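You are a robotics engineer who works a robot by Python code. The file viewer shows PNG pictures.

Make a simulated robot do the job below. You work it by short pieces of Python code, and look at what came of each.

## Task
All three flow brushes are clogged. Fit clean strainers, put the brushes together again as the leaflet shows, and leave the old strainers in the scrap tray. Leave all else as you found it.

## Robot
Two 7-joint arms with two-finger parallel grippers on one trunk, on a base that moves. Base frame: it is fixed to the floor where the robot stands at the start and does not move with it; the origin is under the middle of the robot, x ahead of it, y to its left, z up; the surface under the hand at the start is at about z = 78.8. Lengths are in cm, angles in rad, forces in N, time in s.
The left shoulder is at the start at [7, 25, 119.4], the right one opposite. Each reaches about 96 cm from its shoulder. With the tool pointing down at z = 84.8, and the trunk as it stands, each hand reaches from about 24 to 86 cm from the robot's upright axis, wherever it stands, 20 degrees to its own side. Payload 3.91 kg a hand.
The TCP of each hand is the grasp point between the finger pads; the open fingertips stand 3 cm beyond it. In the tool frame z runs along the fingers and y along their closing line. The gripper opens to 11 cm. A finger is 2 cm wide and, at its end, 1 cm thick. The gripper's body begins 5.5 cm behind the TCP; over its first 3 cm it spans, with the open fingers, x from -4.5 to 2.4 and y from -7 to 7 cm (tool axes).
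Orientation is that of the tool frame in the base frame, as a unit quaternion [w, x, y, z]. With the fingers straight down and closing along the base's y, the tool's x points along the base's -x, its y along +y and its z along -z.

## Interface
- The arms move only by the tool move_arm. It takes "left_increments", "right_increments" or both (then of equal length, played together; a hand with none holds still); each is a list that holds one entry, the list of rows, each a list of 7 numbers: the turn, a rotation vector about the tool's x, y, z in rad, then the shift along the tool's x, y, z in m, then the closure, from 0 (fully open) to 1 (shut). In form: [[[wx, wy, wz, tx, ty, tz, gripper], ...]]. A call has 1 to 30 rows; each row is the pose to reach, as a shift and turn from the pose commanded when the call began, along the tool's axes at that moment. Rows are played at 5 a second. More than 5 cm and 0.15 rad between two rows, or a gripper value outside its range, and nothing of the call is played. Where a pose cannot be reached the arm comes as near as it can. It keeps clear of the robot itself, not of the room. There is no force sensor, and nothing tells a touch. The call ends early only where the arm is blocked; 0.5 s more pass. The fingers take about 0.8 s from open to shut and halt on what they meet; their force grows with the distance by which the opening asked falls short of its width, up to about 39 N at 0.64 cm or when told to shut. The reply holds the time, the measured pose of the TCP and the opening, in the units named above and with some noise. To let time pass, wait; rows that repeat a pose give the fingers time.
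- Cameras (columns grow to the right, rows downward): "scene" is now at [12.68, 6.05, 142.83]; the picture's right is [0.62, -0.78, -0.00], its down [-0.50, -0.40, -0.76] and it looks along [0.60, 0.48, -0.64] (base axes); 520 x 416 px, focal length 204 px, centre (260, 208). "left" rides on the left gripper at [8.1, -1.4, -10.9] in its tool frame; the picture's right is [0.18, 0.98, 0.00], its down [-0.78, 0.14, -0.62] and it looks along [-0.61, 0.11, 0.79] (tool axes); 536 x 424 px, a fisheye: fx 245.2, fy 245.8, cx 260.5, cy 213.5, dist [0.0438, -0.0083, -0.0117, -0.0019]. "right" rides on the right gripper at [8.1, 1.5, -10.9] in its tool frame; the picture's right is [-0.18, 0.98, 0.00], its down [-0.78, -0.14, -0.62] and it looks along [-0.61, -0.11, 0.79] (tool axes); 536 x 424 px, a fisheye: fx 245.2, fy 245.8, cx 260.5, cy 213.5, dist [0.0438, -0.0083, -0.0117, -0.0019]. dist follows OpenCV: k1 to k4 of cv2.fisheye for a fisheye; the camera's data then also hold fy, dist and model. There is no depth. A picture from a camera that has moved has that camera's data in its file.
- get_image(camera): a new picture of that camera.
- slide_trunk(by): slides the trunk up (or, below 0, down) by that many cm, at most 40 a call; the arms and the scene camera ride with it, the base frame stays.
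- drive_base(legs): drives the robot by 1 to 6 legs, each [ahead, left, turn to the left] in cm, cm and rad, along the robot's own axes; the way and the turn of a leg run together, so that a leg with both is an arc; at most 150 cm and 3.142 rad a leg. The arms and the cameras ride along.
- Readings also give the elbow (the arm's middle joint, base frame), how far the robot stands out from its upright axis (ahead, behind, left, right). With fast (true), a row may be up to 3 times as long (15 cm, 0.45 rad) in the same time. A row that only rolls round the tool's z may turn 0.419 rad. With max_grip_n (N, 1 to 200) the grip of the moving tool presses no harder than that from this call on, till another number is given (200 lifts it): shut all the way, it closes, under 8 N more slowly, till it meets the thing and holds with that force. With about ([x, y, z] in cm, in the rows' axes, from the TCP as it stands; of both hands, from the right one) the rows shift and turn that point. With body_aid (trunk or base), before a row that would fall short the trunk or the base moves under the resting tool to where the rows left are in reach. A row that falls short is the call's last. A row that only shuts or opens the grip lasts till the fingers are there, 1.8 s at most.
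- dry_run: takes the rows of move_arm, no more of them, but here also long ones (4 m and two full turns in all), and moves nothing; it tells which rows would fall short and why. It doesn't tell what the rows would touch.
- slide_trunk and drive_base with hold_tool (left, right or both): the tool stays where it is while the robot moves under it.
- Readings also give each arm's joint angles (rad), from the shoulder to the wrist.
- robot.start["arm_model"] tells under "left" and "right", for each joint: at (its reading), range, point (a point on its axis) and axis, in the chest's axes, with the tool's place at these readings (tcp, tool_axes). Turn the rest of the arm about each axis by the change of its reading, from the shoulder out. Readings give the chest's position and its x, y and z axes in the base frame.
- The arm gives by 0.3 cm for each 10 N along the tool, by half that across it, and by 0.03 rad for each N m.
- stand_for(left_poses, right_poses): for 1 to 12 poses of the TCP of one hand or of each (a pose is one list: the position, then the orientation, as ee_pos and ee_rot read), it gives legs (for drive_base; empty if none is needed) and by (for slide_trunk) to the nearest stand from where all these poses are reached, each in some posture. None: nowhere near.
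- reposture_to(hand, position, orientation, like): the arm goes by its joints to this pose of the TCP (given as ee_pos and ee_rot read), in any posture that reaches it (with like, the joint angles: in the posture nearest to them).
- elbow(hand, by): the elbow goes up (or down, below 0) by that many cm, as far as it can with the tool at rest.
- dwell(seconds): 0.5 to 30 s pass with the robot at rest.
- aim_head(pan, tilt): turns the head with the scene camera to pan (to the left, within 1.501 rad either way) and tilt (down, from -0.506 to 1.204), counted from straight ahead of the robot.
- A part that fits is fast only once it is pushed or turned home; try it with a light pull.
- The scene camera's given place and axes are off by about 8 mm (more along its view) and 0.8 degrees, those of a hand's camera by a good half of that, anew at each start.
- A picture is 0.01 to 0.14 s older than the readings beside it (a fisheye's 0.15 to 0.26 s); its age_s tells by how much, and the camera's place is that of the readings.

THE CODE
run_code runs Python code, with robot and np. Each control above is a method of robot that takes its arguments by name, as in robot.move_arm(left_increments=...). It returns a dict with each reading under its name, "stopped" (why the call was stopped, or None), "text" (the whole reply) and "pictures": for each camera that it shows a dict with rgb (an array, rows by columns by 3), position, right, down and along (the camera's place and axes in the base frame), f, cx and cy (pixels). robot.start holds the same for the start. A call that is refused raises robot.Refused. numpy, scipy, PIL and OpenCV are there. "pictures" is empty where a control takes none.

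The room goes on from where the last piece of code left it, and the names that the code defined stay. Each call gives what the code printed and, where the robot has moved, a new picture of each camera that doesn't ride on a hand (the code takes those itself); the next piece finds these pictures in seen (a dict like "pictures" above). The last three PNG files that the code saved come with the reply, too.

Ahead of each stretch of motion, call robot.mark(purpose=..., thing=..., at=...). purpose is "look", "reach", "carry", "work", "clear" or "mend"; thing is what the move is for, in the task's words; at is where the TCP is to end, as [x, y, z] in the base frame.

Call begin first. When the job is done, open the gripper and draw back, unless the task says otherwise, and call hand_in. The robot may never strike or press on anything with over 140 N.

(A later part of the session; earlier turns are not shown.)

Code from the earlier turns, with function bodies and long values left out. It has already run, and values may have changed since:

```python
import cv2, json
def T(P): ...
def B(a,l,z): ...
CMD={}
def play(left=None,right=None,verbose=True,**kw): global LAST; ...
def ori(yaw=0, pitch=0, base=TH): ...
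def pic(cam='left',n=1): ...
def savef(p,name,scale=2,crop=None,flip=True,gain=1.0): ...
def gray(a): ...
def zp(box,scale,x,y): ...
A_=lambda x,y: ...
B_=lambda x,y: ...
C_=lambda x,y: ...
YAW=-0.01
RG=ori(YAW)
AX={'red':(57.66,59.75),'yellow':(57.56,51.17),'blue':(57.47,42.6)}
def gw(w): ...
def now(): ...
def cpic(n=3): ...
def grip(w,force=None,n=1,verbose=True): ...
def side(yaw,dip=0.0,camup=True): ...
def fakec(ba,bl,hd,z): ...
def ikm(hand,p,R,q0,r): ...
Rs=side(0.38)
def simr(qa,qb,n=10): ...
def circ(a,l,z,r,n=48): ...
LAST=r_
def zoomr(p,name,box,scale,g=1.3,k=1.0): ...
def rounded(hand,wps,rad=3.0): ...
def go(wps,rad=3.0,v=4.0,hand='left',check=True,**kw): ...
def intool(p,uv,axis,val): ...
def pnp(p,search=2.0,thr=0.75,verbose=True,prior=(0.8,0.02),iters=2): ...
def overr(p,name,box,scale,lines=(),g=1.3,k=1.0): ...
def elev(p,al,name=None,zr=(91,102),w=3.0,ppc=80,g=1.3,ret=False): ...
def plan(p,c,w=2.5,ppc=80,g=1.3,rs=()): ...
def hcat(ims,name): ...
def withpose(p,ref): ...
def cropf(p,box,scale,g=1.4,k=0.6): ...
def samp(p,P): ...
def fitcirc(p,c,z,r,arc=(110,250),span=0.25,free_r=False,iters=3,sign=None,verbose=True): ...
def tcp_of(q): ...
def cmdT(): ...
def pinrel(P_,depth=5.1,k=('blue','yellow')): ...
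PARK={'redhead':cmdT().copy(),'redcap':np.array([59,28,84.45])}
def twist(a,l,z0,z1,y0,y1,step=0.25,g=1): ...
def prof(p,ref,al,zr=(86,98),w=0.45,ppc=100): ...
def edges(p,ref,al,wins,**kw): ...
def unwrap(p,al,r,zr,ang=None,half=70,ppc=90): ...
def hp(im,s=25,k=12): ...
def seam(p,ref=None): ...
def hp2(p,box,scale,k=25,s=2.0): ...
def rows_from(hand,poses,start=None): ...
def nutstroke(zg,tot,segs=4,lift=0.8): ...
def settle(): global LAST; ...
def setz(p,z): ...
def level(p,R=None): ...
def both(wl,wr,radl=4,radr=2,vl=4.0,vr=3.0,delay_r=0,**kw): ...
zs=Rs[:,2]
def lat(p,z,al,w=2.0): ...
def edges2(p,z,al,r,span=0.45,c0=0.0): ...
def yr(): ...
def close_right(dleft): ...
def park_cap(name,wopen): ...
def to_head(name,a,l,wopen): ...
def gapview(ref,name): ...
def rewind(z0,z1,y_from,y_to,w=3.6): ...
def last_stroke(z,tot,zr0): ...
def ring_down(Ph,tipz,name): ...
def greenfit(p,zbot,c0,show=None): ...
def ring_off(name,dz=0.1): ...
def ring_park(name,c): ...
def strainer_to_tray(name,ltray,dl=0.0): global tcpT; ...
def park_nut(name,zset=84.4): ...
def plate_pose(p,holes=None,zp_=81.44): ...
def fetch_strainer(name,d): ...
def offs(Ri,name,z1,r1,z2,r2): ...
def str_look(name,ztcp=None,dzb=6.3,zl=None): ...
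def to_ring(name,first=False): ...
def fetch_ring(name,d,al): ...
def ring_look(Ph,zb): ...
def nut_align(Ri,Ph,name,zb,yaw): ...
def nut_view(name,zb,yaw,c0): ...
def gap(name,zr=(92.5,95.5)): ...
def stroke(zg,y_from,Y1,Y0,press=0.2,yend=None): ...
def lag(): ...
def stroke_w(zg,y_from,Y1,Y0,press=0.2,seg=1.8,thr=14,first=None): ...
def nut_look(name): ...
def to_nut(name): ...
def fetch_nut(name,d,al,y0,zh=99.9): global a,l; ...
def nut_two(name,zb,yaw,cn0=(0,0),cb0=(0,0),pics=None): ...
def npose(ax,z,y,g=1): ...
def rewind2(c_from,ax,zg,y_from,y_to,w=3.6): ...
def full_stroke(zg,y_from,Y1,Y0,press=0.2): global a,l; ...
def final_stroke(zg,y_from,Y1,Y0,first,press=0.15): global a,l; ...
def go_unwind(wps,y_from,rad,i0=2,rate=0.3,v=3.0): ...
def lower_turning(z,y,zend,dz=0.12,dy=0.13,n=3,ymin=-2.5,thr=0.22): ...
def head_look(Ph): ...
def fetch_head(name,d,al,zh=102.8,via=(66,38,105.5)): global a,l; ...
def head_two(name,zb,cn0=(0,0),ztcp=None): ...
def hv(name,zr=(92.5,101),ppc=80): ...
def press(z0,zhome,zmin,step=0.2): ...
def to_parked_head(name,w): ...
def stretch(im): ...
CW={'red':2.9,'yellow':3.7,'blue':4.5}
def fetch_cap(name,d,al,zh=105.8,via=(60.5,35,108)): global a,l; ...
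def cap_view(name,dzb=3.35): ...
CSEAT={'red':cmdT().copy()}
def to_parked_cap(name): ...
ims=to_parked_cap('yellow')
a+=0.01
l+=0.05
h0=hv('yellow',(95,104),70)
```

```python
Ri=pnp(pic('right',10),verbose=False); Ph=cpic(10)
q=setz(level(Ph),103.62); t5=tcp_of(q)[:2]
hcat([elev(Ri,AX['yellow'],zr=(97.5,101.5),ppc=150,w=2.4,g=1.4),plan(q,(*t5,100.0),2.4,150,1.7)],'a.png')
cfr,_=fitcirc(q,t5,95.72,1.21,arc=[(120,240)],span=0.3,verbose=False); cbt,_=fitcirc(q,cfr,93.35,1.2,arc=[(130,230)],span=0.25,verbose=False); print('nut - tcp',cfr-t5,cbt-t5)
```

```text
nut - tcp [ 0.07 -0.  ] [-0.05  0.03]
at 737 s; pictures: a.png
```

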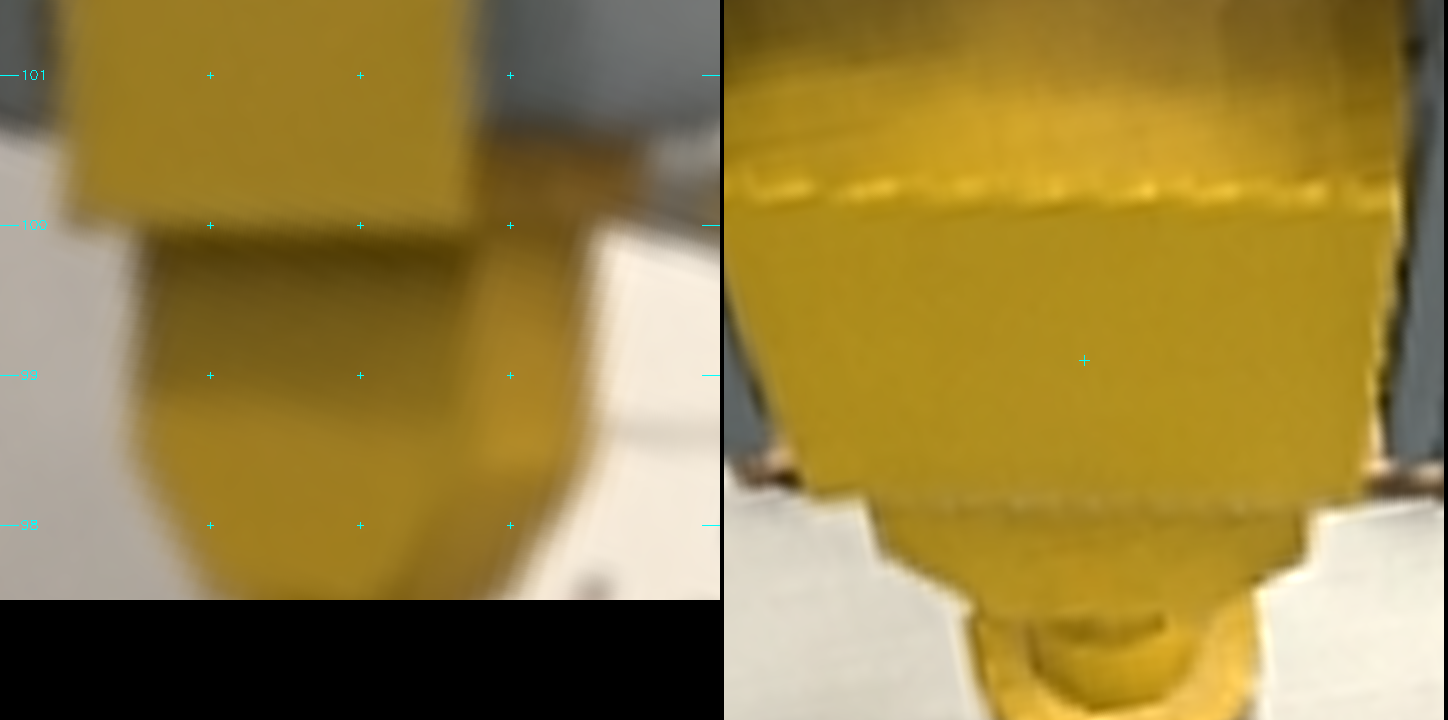

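```python
a0,l0=a,l; a+=0.11; l+=0.01; RY=ori(YAW+0.016)
play(left=[(B(a0,l0,103.6),RG,1),(B(a0+0.05,l0,103.85),RY,1),(B(a,l,103.85),RY,1)]+[(B(a,l,z),RY,1) for z in (103.7,103.5,103.3,103.15)]); settle()
h0=hv('yellow',(95,104),70); hcat([h0],'a.png')
```

```text
left t 739.0 T [ 57.74  51.14 103.61] err [ 0.04 -0.17  0.46] rot err [-2. -0.  0.] gap 3.66 q [1.806, 0.639, -2.072, 2.149, 1.532, -1.171, 1.487]
at 739 s; pictures: scene, a.png
```

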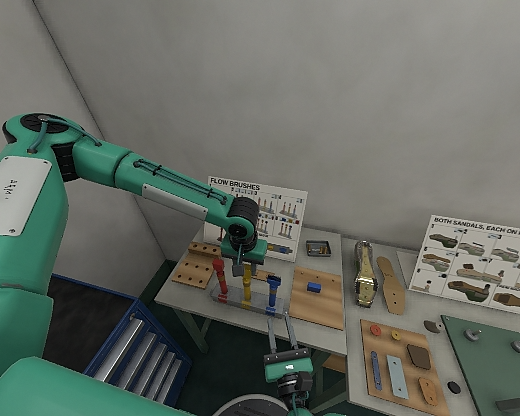

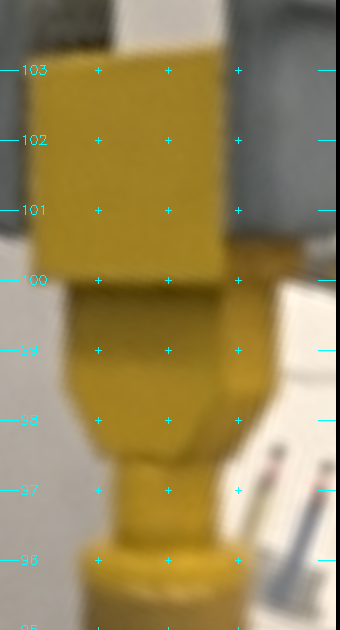

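```python
def cap_fine(name,zt):
    Ri=pnp(pic('right',10),verbose=False); Ph=cpic(10)
    q=setz(level(Ph),zt); t5=tcp_of(q)[:2]; w=CW[name]/2+0.55
    hcat([elev(Ri,AX[name],zr=(97.5,101.5),ppc=150,w=w,g=1.4),plan(q,(*t5,100.0),w,150,1.7)],'a.png')
    cfr,_=fitcirc(q,t5,95.72,1.21,arc=[(120,240)],span=0.3,verbose=False); cbt,_=fitcirc(q,cfr,93.35,1.2,arc=[(130,230)],span=0.25,verbose=False); print('nut - tcp',cfr-t5,cbt-t5)
    return Ri,q
Ri,q=cap_fine('yellow',103.62)
```

```text
nut - tcp [0.04 0.05] [-0.09  0.03]
at 739 s; pictures: a.png
```

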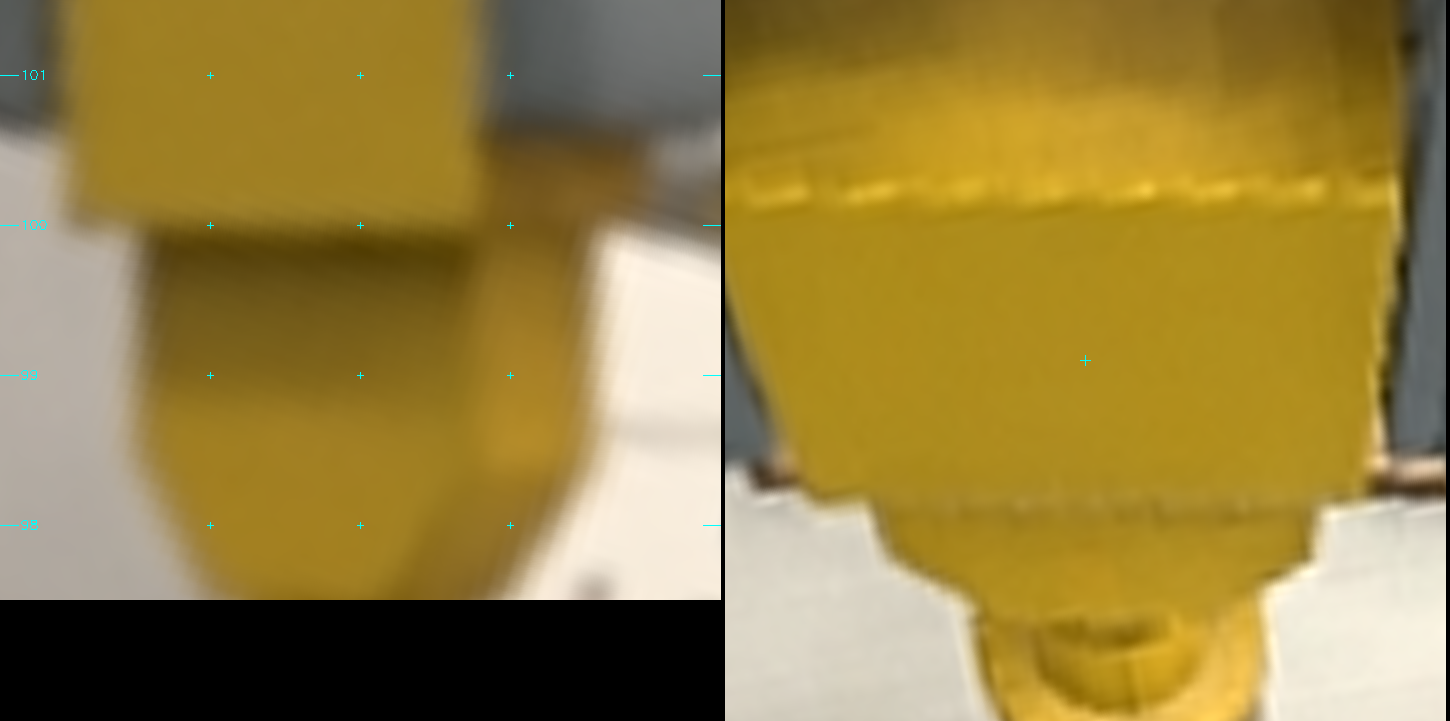

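```python
a0,l0=a,l; a+=0.12; l+=0.0
play(left=[(B(a0,l0,103.6),RY,1),(B(a0+0.05,l0,104.0),RY,1),(B(a,l,104.05),RY,1),(B(a,l,103.9),RY,1),(B(a,l,103.72),RY,1)]); settle()
Ri,q=cap_fine('yellow',103.85)
```

```text
left t 741.0 T [ 57.76  51.14 103.84] err [-0.06 -0.17  0.12] rot err [-0.  2. -2.] gap 3.66 q [1.808, 0.642, -2.066, 2.15, 1.539, -1.176, 1.482]
nut - tcp [ 0.05 -0.01] [-0.07 -0.01]
at 742 s; pictures: scene, a.png
```

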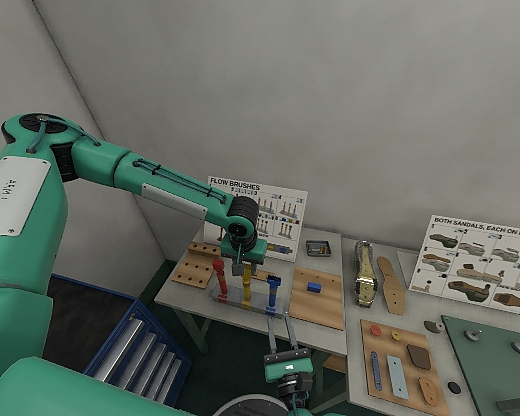

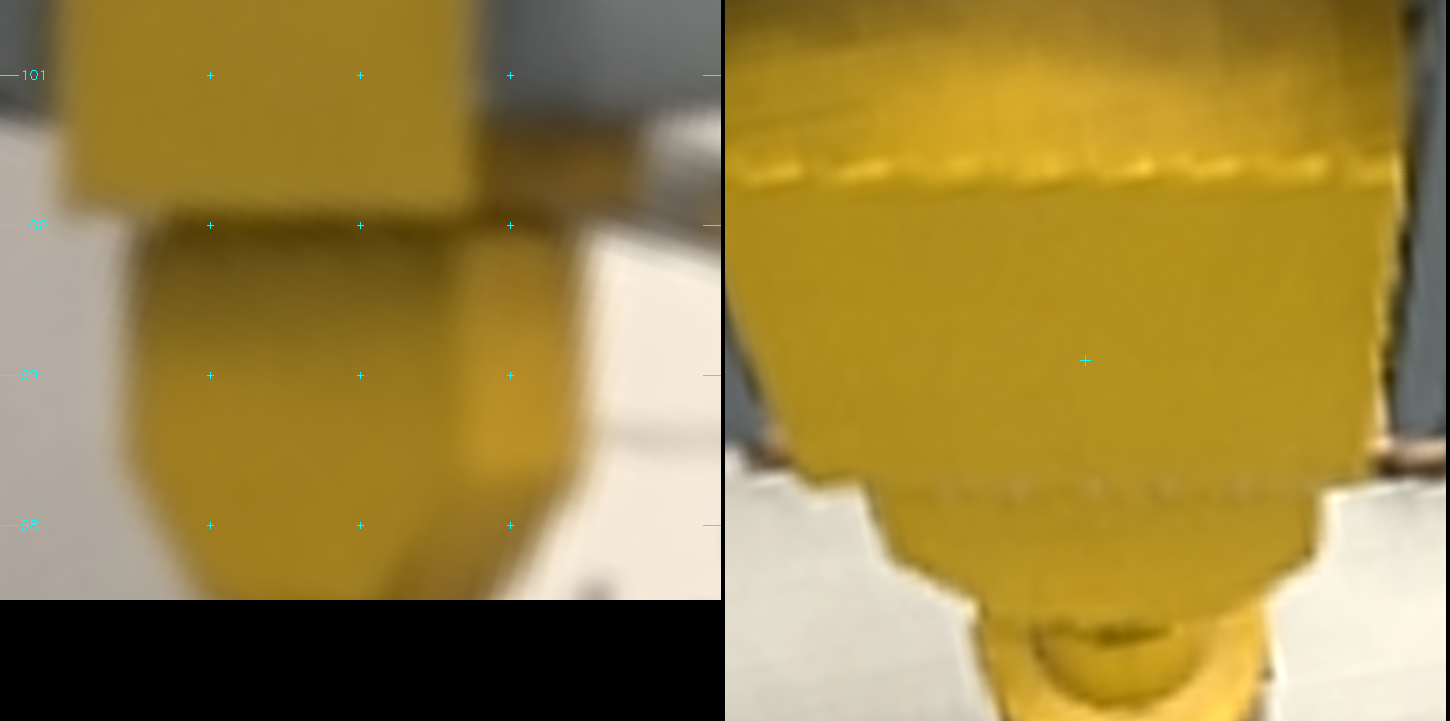

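```python
a+=0.04
play(left=[(B(a,l,z),RY,1) for z in (103.68,103.55,103.35,103.15)]); settle()
h0=hv('yellow',(95,104),70); hcat([h0],'a.png')
```

```text
left t 742.6 T [ 57.78  51.07 103.18] err [-0.08 -0.24  0.03] rot err [-0.  2. -2.] gap 3.66 q [1.798, 0.634, -2.082, 2.142, 1.524, -1.159, 1.487]
at 743 s; pictures: scene, a.png
```

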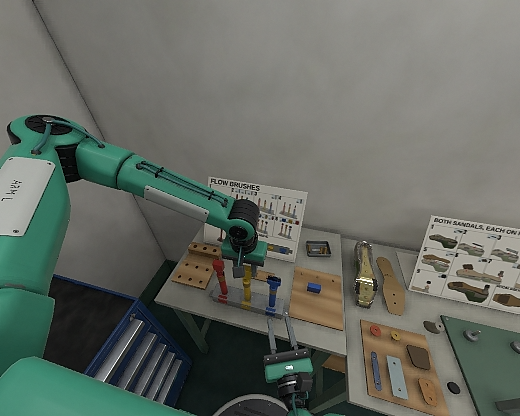

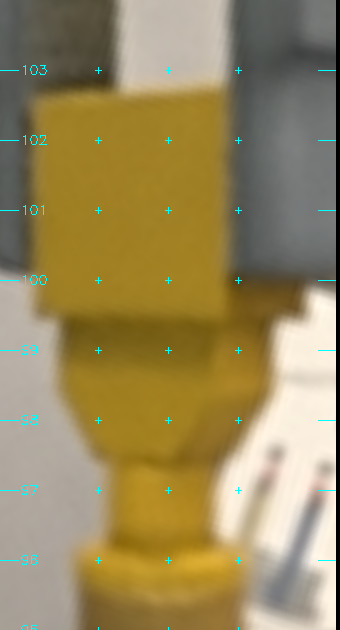

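```python
a-=0.03
robot.mark(purpose='work',thing='cap of the yellow flow brush',at=list(map(float,B(a,l,102.75))))
go([(B(a,l,101.9),RY,None,0.3)],rad=0,max_grip_n=200); settle(); print('pressed',LAST['left_ee_pos'][2]); h1=hv('yellow',(95,104),70)
if LAST['left_ee_pos'][2]<102.95:
    go([(B(a,l,103.25),RY,None,0.5)],rad=0); settle()
h2=hv('yellow',(95,104),70); hcat([h0,h1,h2],'a.png')
```

```text
left t 744.6 T [ 57.66  51.09 102.67] err [-0.17 -0.22  0.77] rot err [-2. -0.  0.] gap 3.66 q [1.785, 0.63, -2.084, 2.135, 1.511, -1.157, 1.487]
   elbow [ 52.65  84.39 136.74]
pressed 102.67
left t 746.5 T [ 57.81  51.18 103.19] err [-0.02 -0.13 -0.06] rot err [-1.  4. -2.] gap 3.66 q [1.794, 0.641, -2.077, 2.142, 1.524, -1.164, 1.482]
   elbow [ 52.32  84.86 137.13]
at 747 s; pictures: scene, a.png
```

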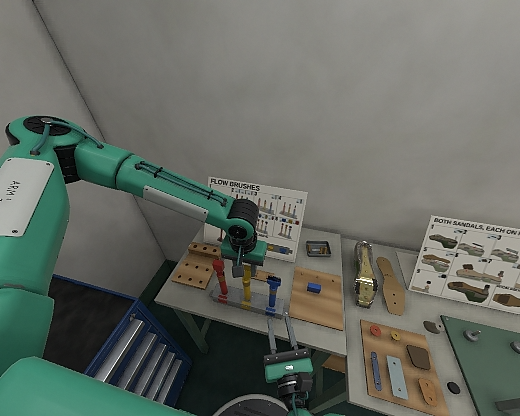

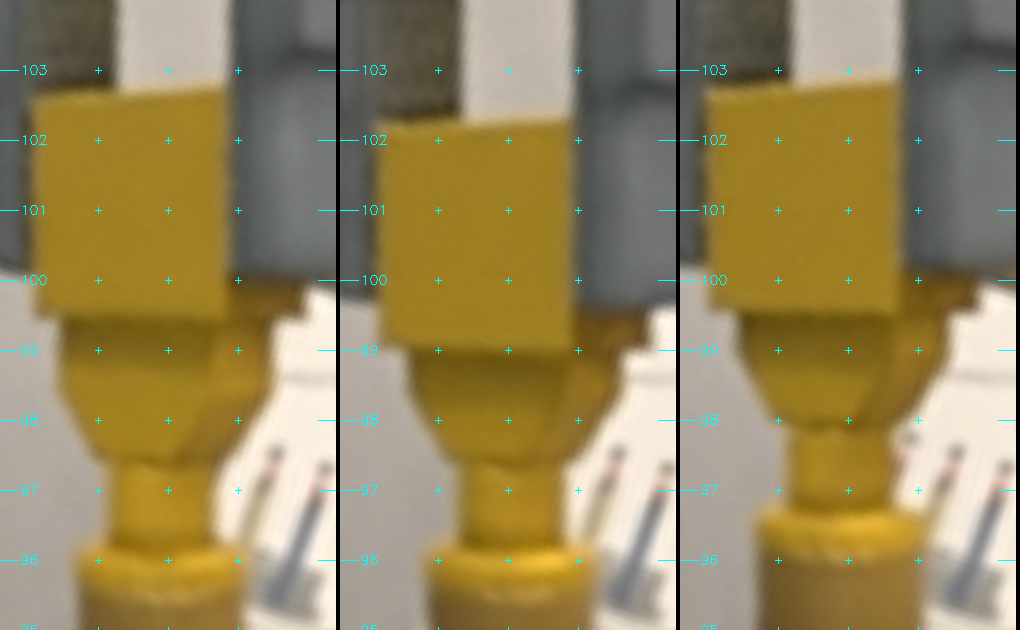

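```python
a-=0.08
go([(B(a,l,102.5),RY,None,0.4)],rad=0)
robot.mark(purpose='clear',thing='cap on the yellow flow brush',at=list(map(float,B(a,l,106))))
grip(5.0); CSEAT['yellow']=cmdT().copy()
ims=to_parked_cap('blue'); hcat([hv('yellow',(92,104),46)]+ims,'a.png')
```

```text
left t 748.2 T [ 57.84  51.1  102.79] err [ 0.09 -0.21  0.29] rot err [-2. -0. -2.] gap 3.66 q [1.784, 0.632, -2.079, 2.14, 1.51, -1.162, 1.492]
   elbow [ 52.2   84.26 136.6 ]
left t 748.7 T [ 57.72  51.09 102.54] err [-0.03 -0.22  0.04] rot err [-2.  2.  0.] gap 5.05 q [1.78, 0.63, -2.08, 2.138, 1.508, -1.161, 1.492]
left t 752.7 T [67.69 28.9  87.88] err [ 0.09 -0.1   0.08] rot err [-4.  1. -2.] gap 5.96 q [1.454, -0.007, -2.066, 1.333, 1.564, -1.065, 1.374]
   elbow [ 59.08  59.93 125.21]
at 753 s; pictures: scene, a.png
```

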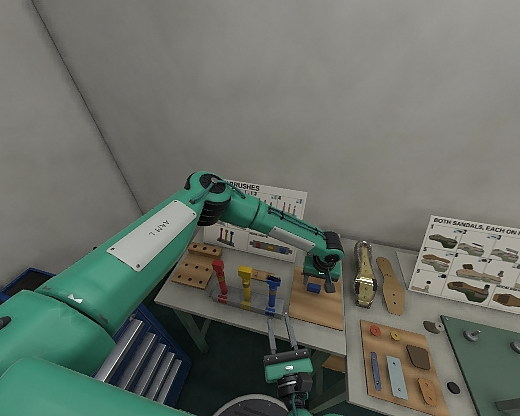

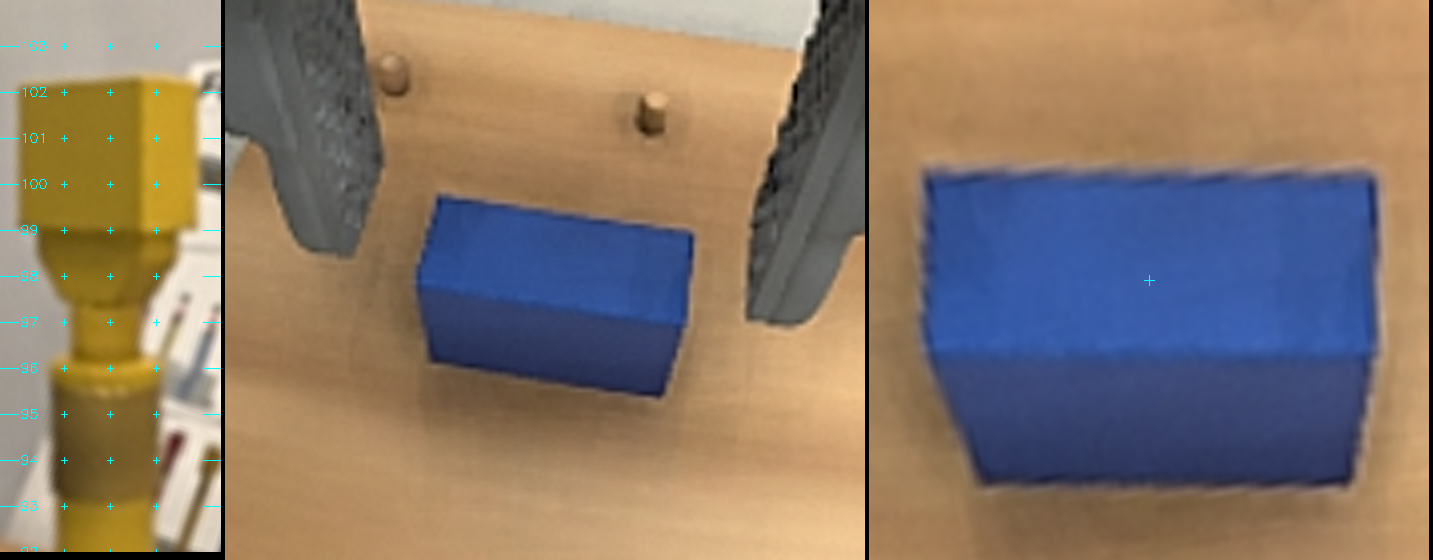

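```python
fetch_cap('blue',np.array([0.17,-0.02]),(57.66,42.75),zh=105.6,via=(63,35,107.5))
Ri,q=cap_view('blue',3.65)
```

```text
left t 754.7 T [67.69 28.88 84.47] err [-0.08 -0.1   0.12] rot err [-5.  3. -2.] gap 5.6 q [1.403, -0.03, -2.096, 1.264, 1.557, -1.03, 1.346]
   elbow [ 58.49  59.47 122.77]
left t 756.0 T [67.65 28.9  84.46] err [-0.12 -0.08  0.11] rot err [-7.  5. -4.] gap 4.49 q [1.401, -0.031, -2.096, 1.264, 1.559, -1.031, 1.344]
left t 759.4 T [ 57.65  42.69 105.51] err [-0.01 -0.06 -0.09] rot err [-5.  3. -4.] gap 4.49 q [1.813, 0.421, -1.998, 2.061, 1.621, -1.183, 1.585]
   elbow [ 55.81  77.02 138.55]
u [ 0.44 -0.9 ] head edges None
nut - tcp [-0.03 -0.01] [-0.06 -0.  ]
at 760 s; pictures: scene, a.png
```

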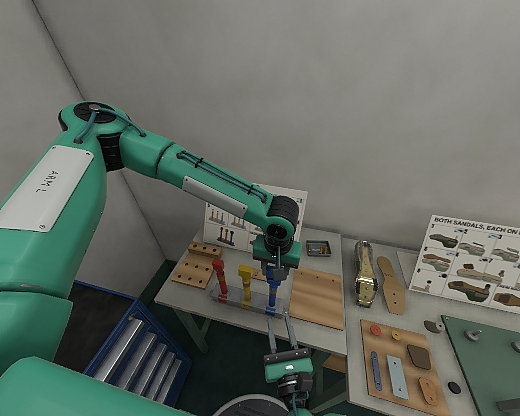

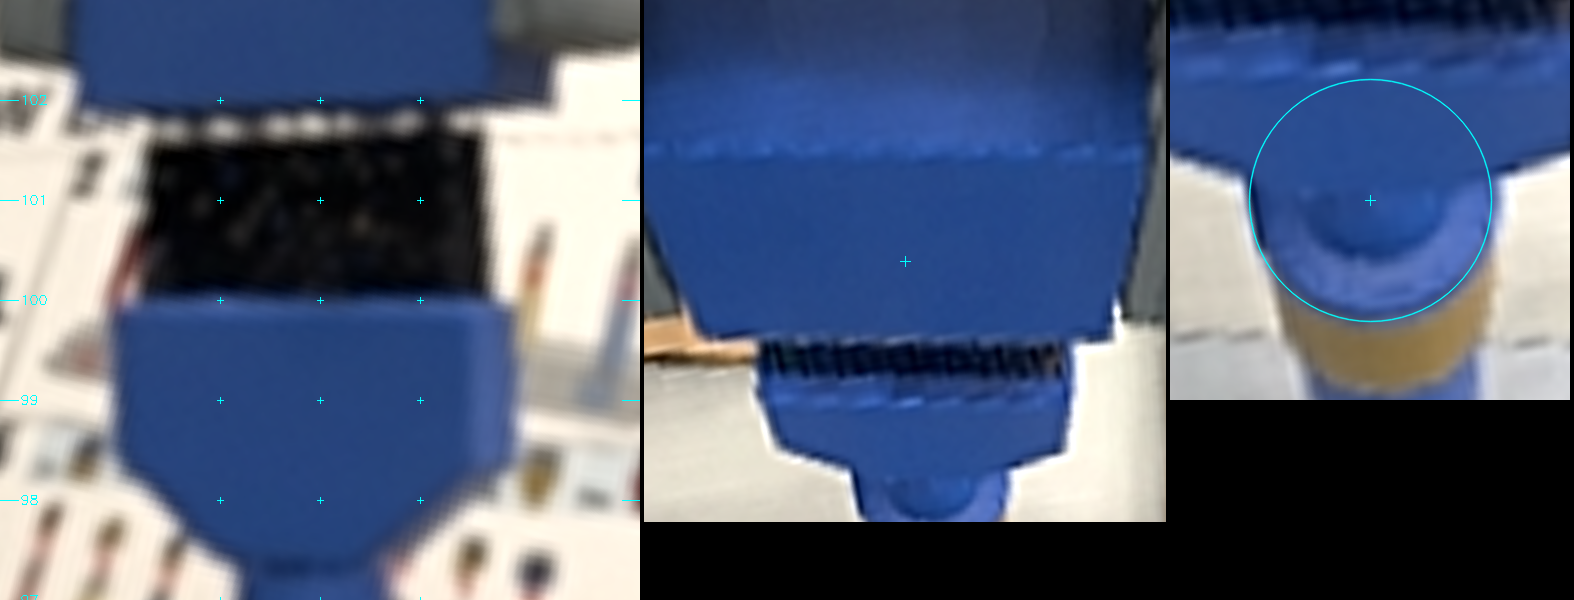

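```python
l+=0.04
go([(B(a,l,103.8),RG,None,0.5)],rad=0); settle()
Ri,q=cap_fine('blue',103.87)
```

```text
left t 761.4 T [ 57.63  42.74 103.77] err [-0.03 -0.05 -0.03] rot err [-5.  3. -4.] gap 4.49 q [1.785, 0.415, -2.016, 2.053, 1.585, -1.168, 1.593]
   elbow [ 56.33  76.67 137.63]
nut - tcp [-0.07 -0.07] [-0.11 -0.04]
at 762 s; pictures: scene, a.png
```

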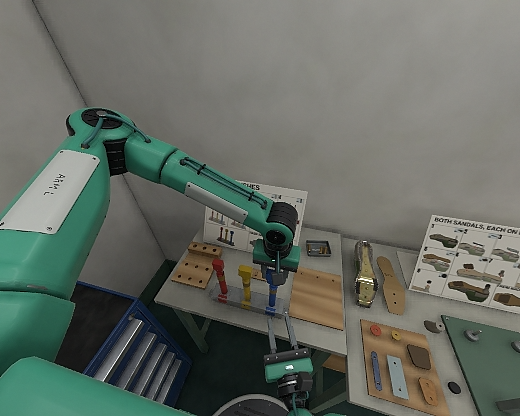

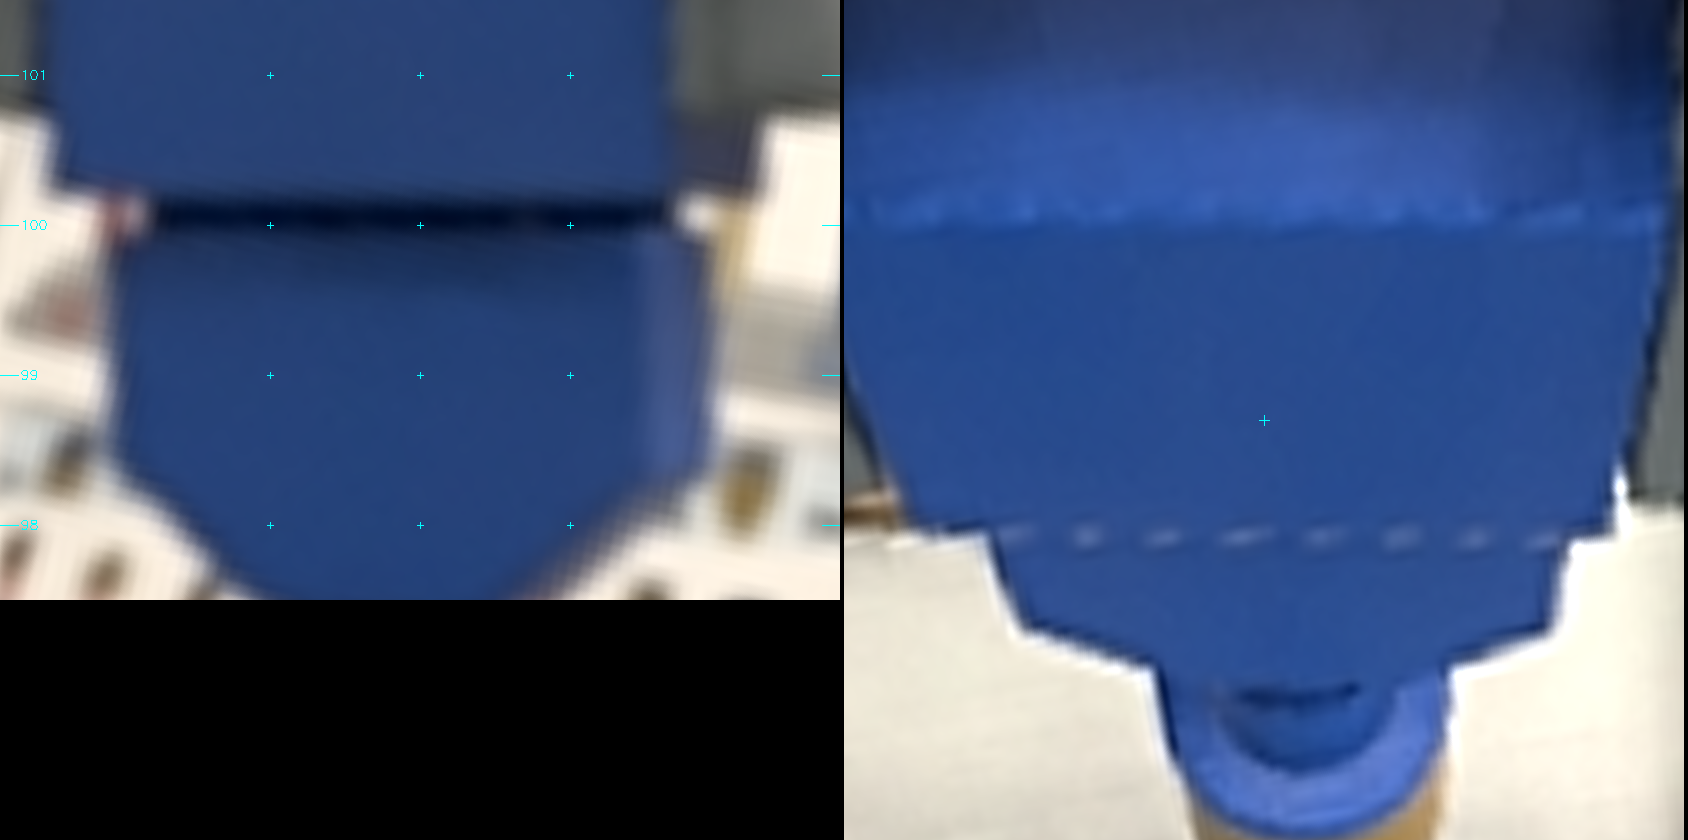

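```python
a-=0.07; l-=0.05
robot.mark(purpose='work',thing='cap of the blue flow brush',at=list(map(float,B(a,l,102.75))))
play(left=[(B(a,l,z),RG,1) for z in (103.8,103.7,103.55,103.35,103.15)]); settle()
h0=hv('blue',(95,104),70); hcat([h0],'a.png')
```

```text
left t 763.3 T [ 57.52  42.52 103.63] err [-0.07 -0.22  0.48] rot err [ 0. -2. -2.] gap 4.49 q [1.78, 0.412, -2.018, 2.056, 1.573, -1.166, 1.602]
at 764 s; pictures: scene, a.png
```

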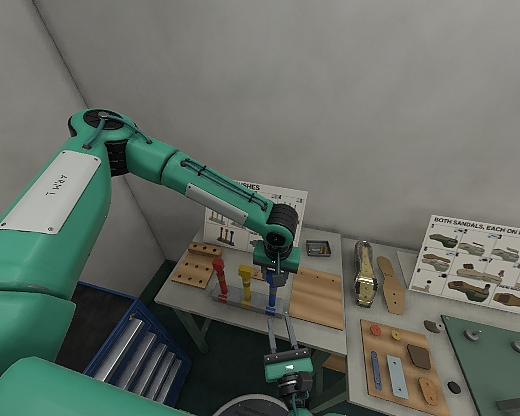

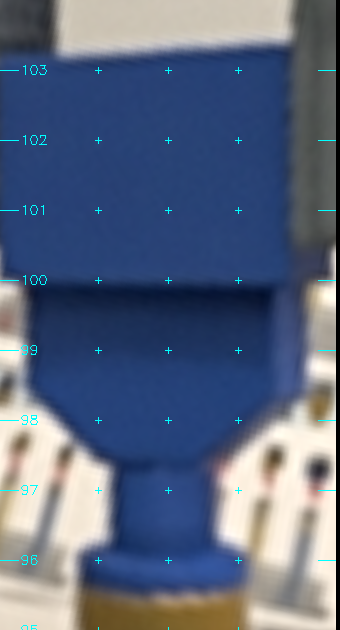

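```python
Ri,q=cap_fine('blue',103.65)
```

```text
nut - tcp [0.04 0.05] [-0.   0.1]
at 764 s; pictures: a.png
```

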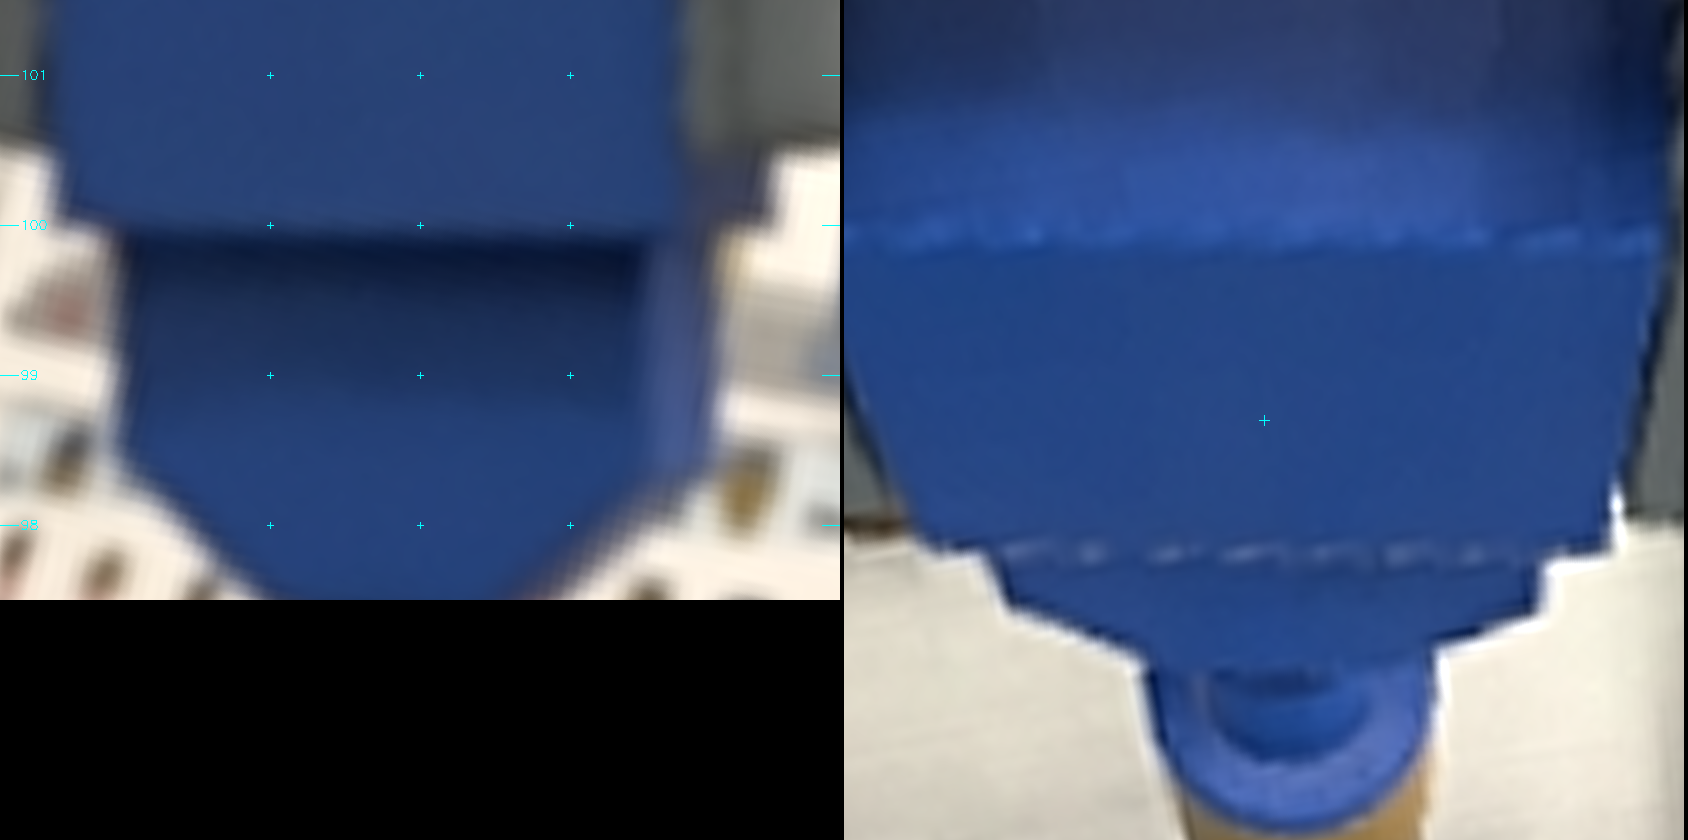

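```python
a0,l0=a,l; a+=0.05; l+=0.04
play(left=[(B(a0,l0,103.6),RG,1),(B(a,l,104.0),RG,1),(B(a,l,103.9),RG,1),(B(a,l,103.72),RG,1)]); settle()
Ri,q=cap_fine('blue',103.8)
```

```text
left t 764.9 T [ 57.64  42.81 103.72] err [-0.    0.03  0.  ] rot err [-3.  4. -2.] gap 4.49 q [1.798, 0.41, -2.025, 2.054, 1.593, -1.159, 1.593]
nut - tcp [-0.04 -0.02] [-0.08 -0.01]
at 765 s; pictures: scene, a.png
```

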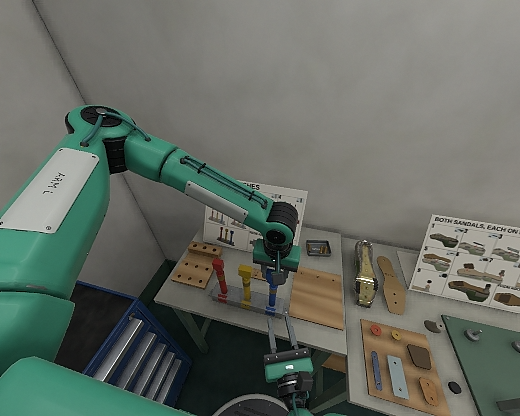

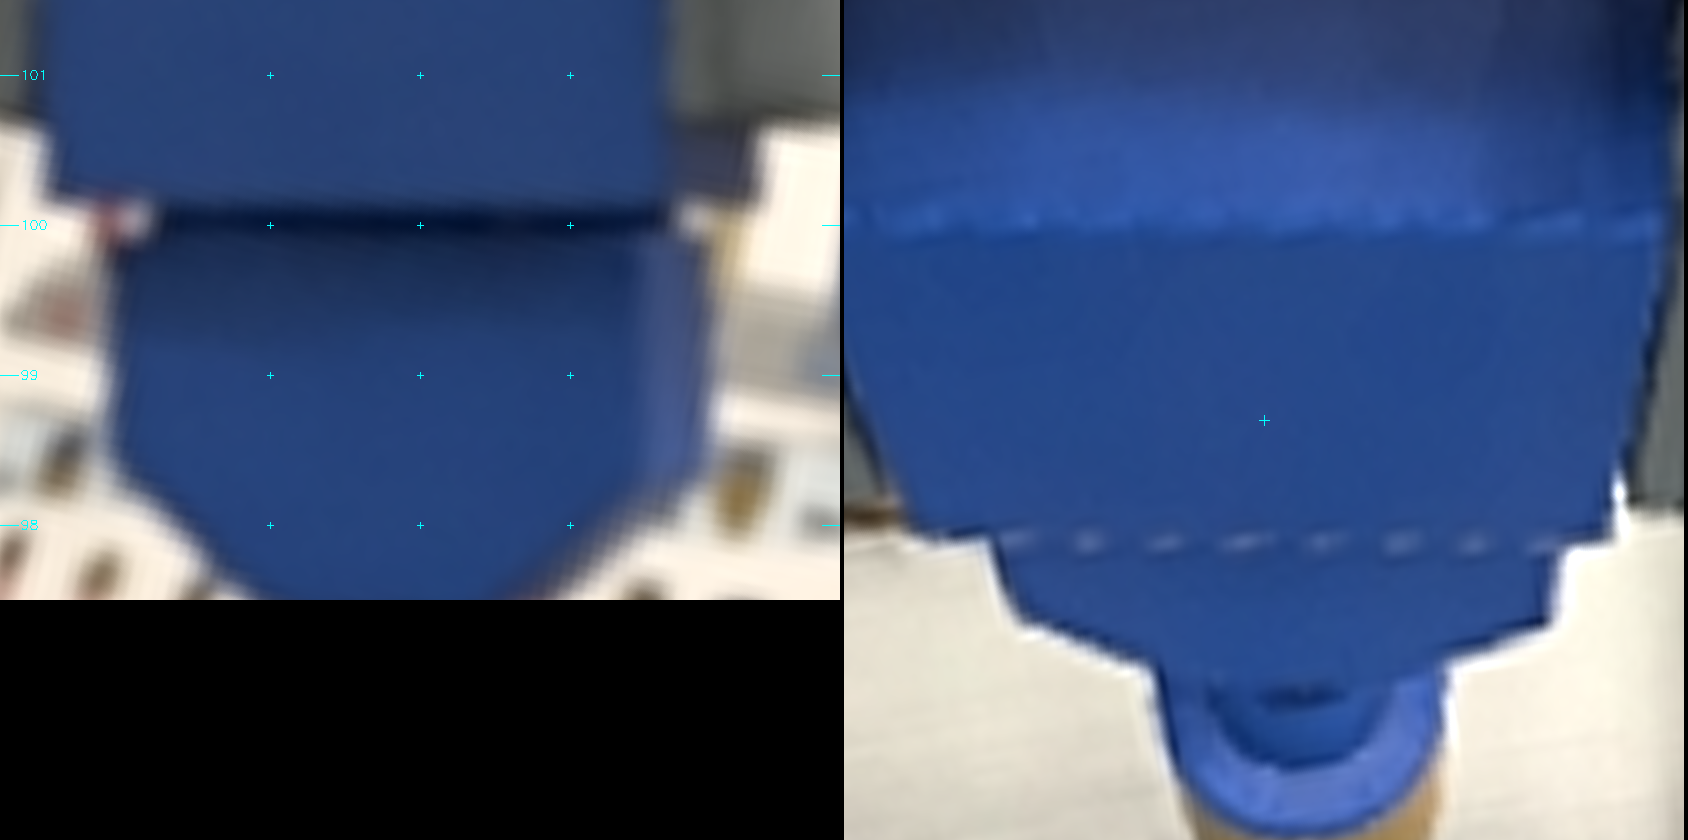

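```python
play(left=[(B(a,l,z),RG,1) for z in (103.62,103.48,103.3,103.15)]); settle()
h0=hv('blue',(95,104),70); hcat([h0],'a.png')
```

```text
left t 766.7 T [ 57.68  42.68 103.3 ] err [ 0.04 -0.1   0.15] rot err [-3.  4. -2.] gap 4.49 q [1.787, 0.407, -2.03, 2.051, 1.581, -1.154, 1.595]
at 767 s; pictures: scene, a.png
```

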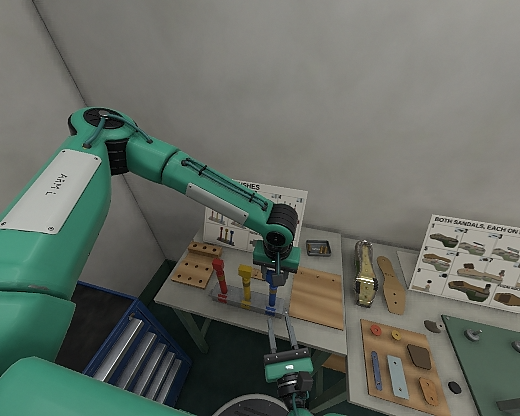

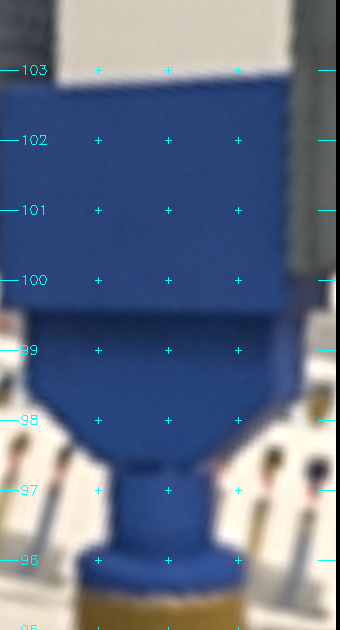

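```python
go([(B(a,l,101.9),RG,None,0.3)],rad=0,max_grip_n=200); settle(); print('pressed',LAST['left_ee_pos'][2]); h1=hv('blue',(95,104),70)
if LAST['left_ee_pos'][2]<102.95:
    go([(B(a,l,103.25),RG,None,0.5)],rad=0); settle()
h2=hv('blue',(95,104),70); hcat([h0,h1,h2],'a.png')
```

```text
left t 768.5 T [ 57.59  42.78 102.54] err [-0.05  0.    0.64] rot err [ 2.  2. -4.] gap 4.45 q [1.773, 0.407, -2.035, 2.046, 1.566, -1.147, 1.597]
   elbow [ 56.73  76.5  137.07]
pressed 102.54
left t 770.5 T [ 57.75  42.65 103.19] err [ 0.11 -0.13 -0.06] rot err [-1.  6. -4.] gap 4.45 q [1.782, 0.41, -2.025, 2.053, 1.58, -1.159, 1.597]
   elbow [ 56.27  76.74 137.04]
at 771 s; pictures: scene, a.png
```

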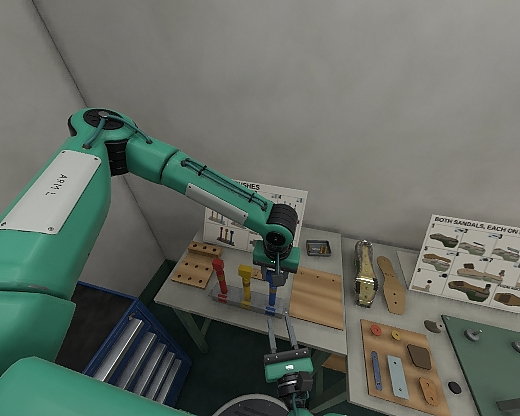

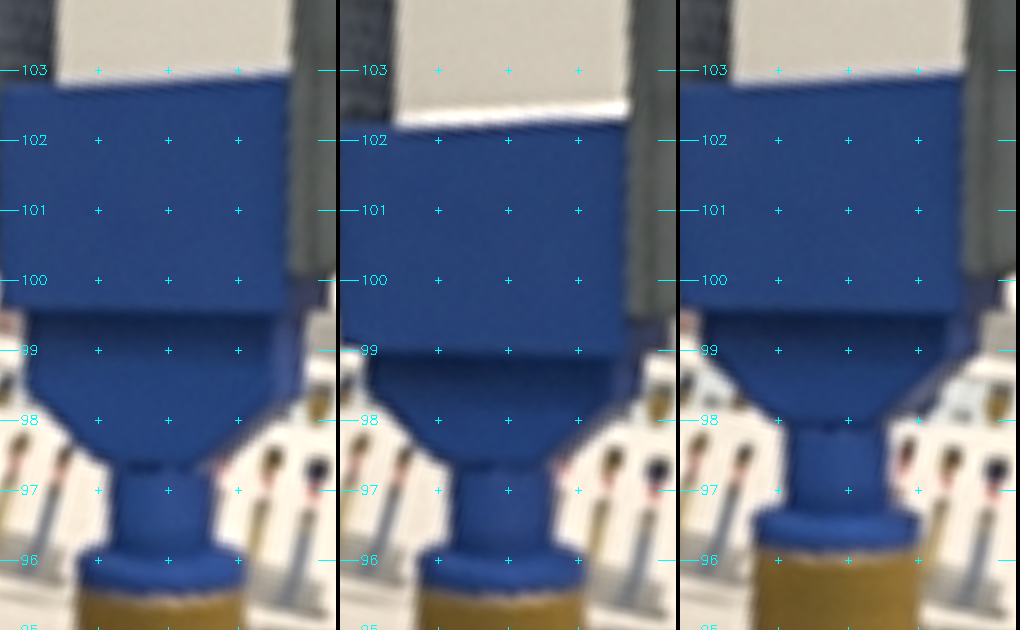

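```python
go([(B(a,l,102.4),RG,None,0.4)],rad=0)
robot.mark(purpose='clear',thing='the three flow brushes',at=list(map(float,B(46,53,112))))
grip(5.8); c=cmdT(); pr=CMD['right'][0]
both([(B(c[0],c[1],106.3),RG,None,1.8),(B(c[0]-1,c[1]+1,110.5),RG),(B(46,53,112),RG,gw(8))],[(pr-6*zs,Rs,gw(8.0),1.0)],radl=[1,3,0],radr=0); settle()
Ri=pnp(pic('right',8)); Ph=cpic(6); Sc=pic('scene',6)
savef(Ri,'b.png',2,flip=False,gain=1.2); savef(Ph,'c.png',2,gain=1.3)
hcat([np.clip(cv2.resize(np.asarray(Sc['rgb'],np.float32)[165:345,150:410],None,fx=5,fy=5,interpolation=cv2.INTER_CUBIC)*1.4,0,255).astype(np.uint8)],'a.png')
```

```text
left t 771.9 T [ 57.54  42.72 102.66] err [-0.1  -0.06  0.26] rot err [ 1.  6. -4.] gap 4.45 q [1.772, 0.408, -2.032, 2.047, 1.566, -1.152, 1.599]
   elbow [ 56.73  76.41 136.97]
left t 772.5 T [ 57.62  42.86 102.4 ] err [-0.02  0.08  0.  ] rot err [ 1.  6. -4.] gap 5.87 q [1.768, 0.408, -2.033, 2.047, 1.562, -1.15, 1.599]
left t 776.1 T [ 46.03  52.96 111.85] err [ 0.03 -0.04 -0.15] rot err [-1.  4. -2.] gap 7.99 q [1.993, 0.742, -1.986, 2.508, 1.663, -1.257, 1.686]
right t 776.1 T [42.26 36.36 91.69] err [-0.12 -0.35 -0.01] rot err [ 4. -0. -4.] gap 8.01 q [0.311, 0.562, -1.766, 2.082, -1.393, -1.326, -1.478]
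   elbows [ 48.37  87.98 142.57] [29.21 -7.12 97.19]
pnp 17 rms 0.37 [-0.61 -0.32  0.59] [ 3.43 12.76 -9.41]
at 777 s; pictures: scene, b.png, c.png, a.png
```

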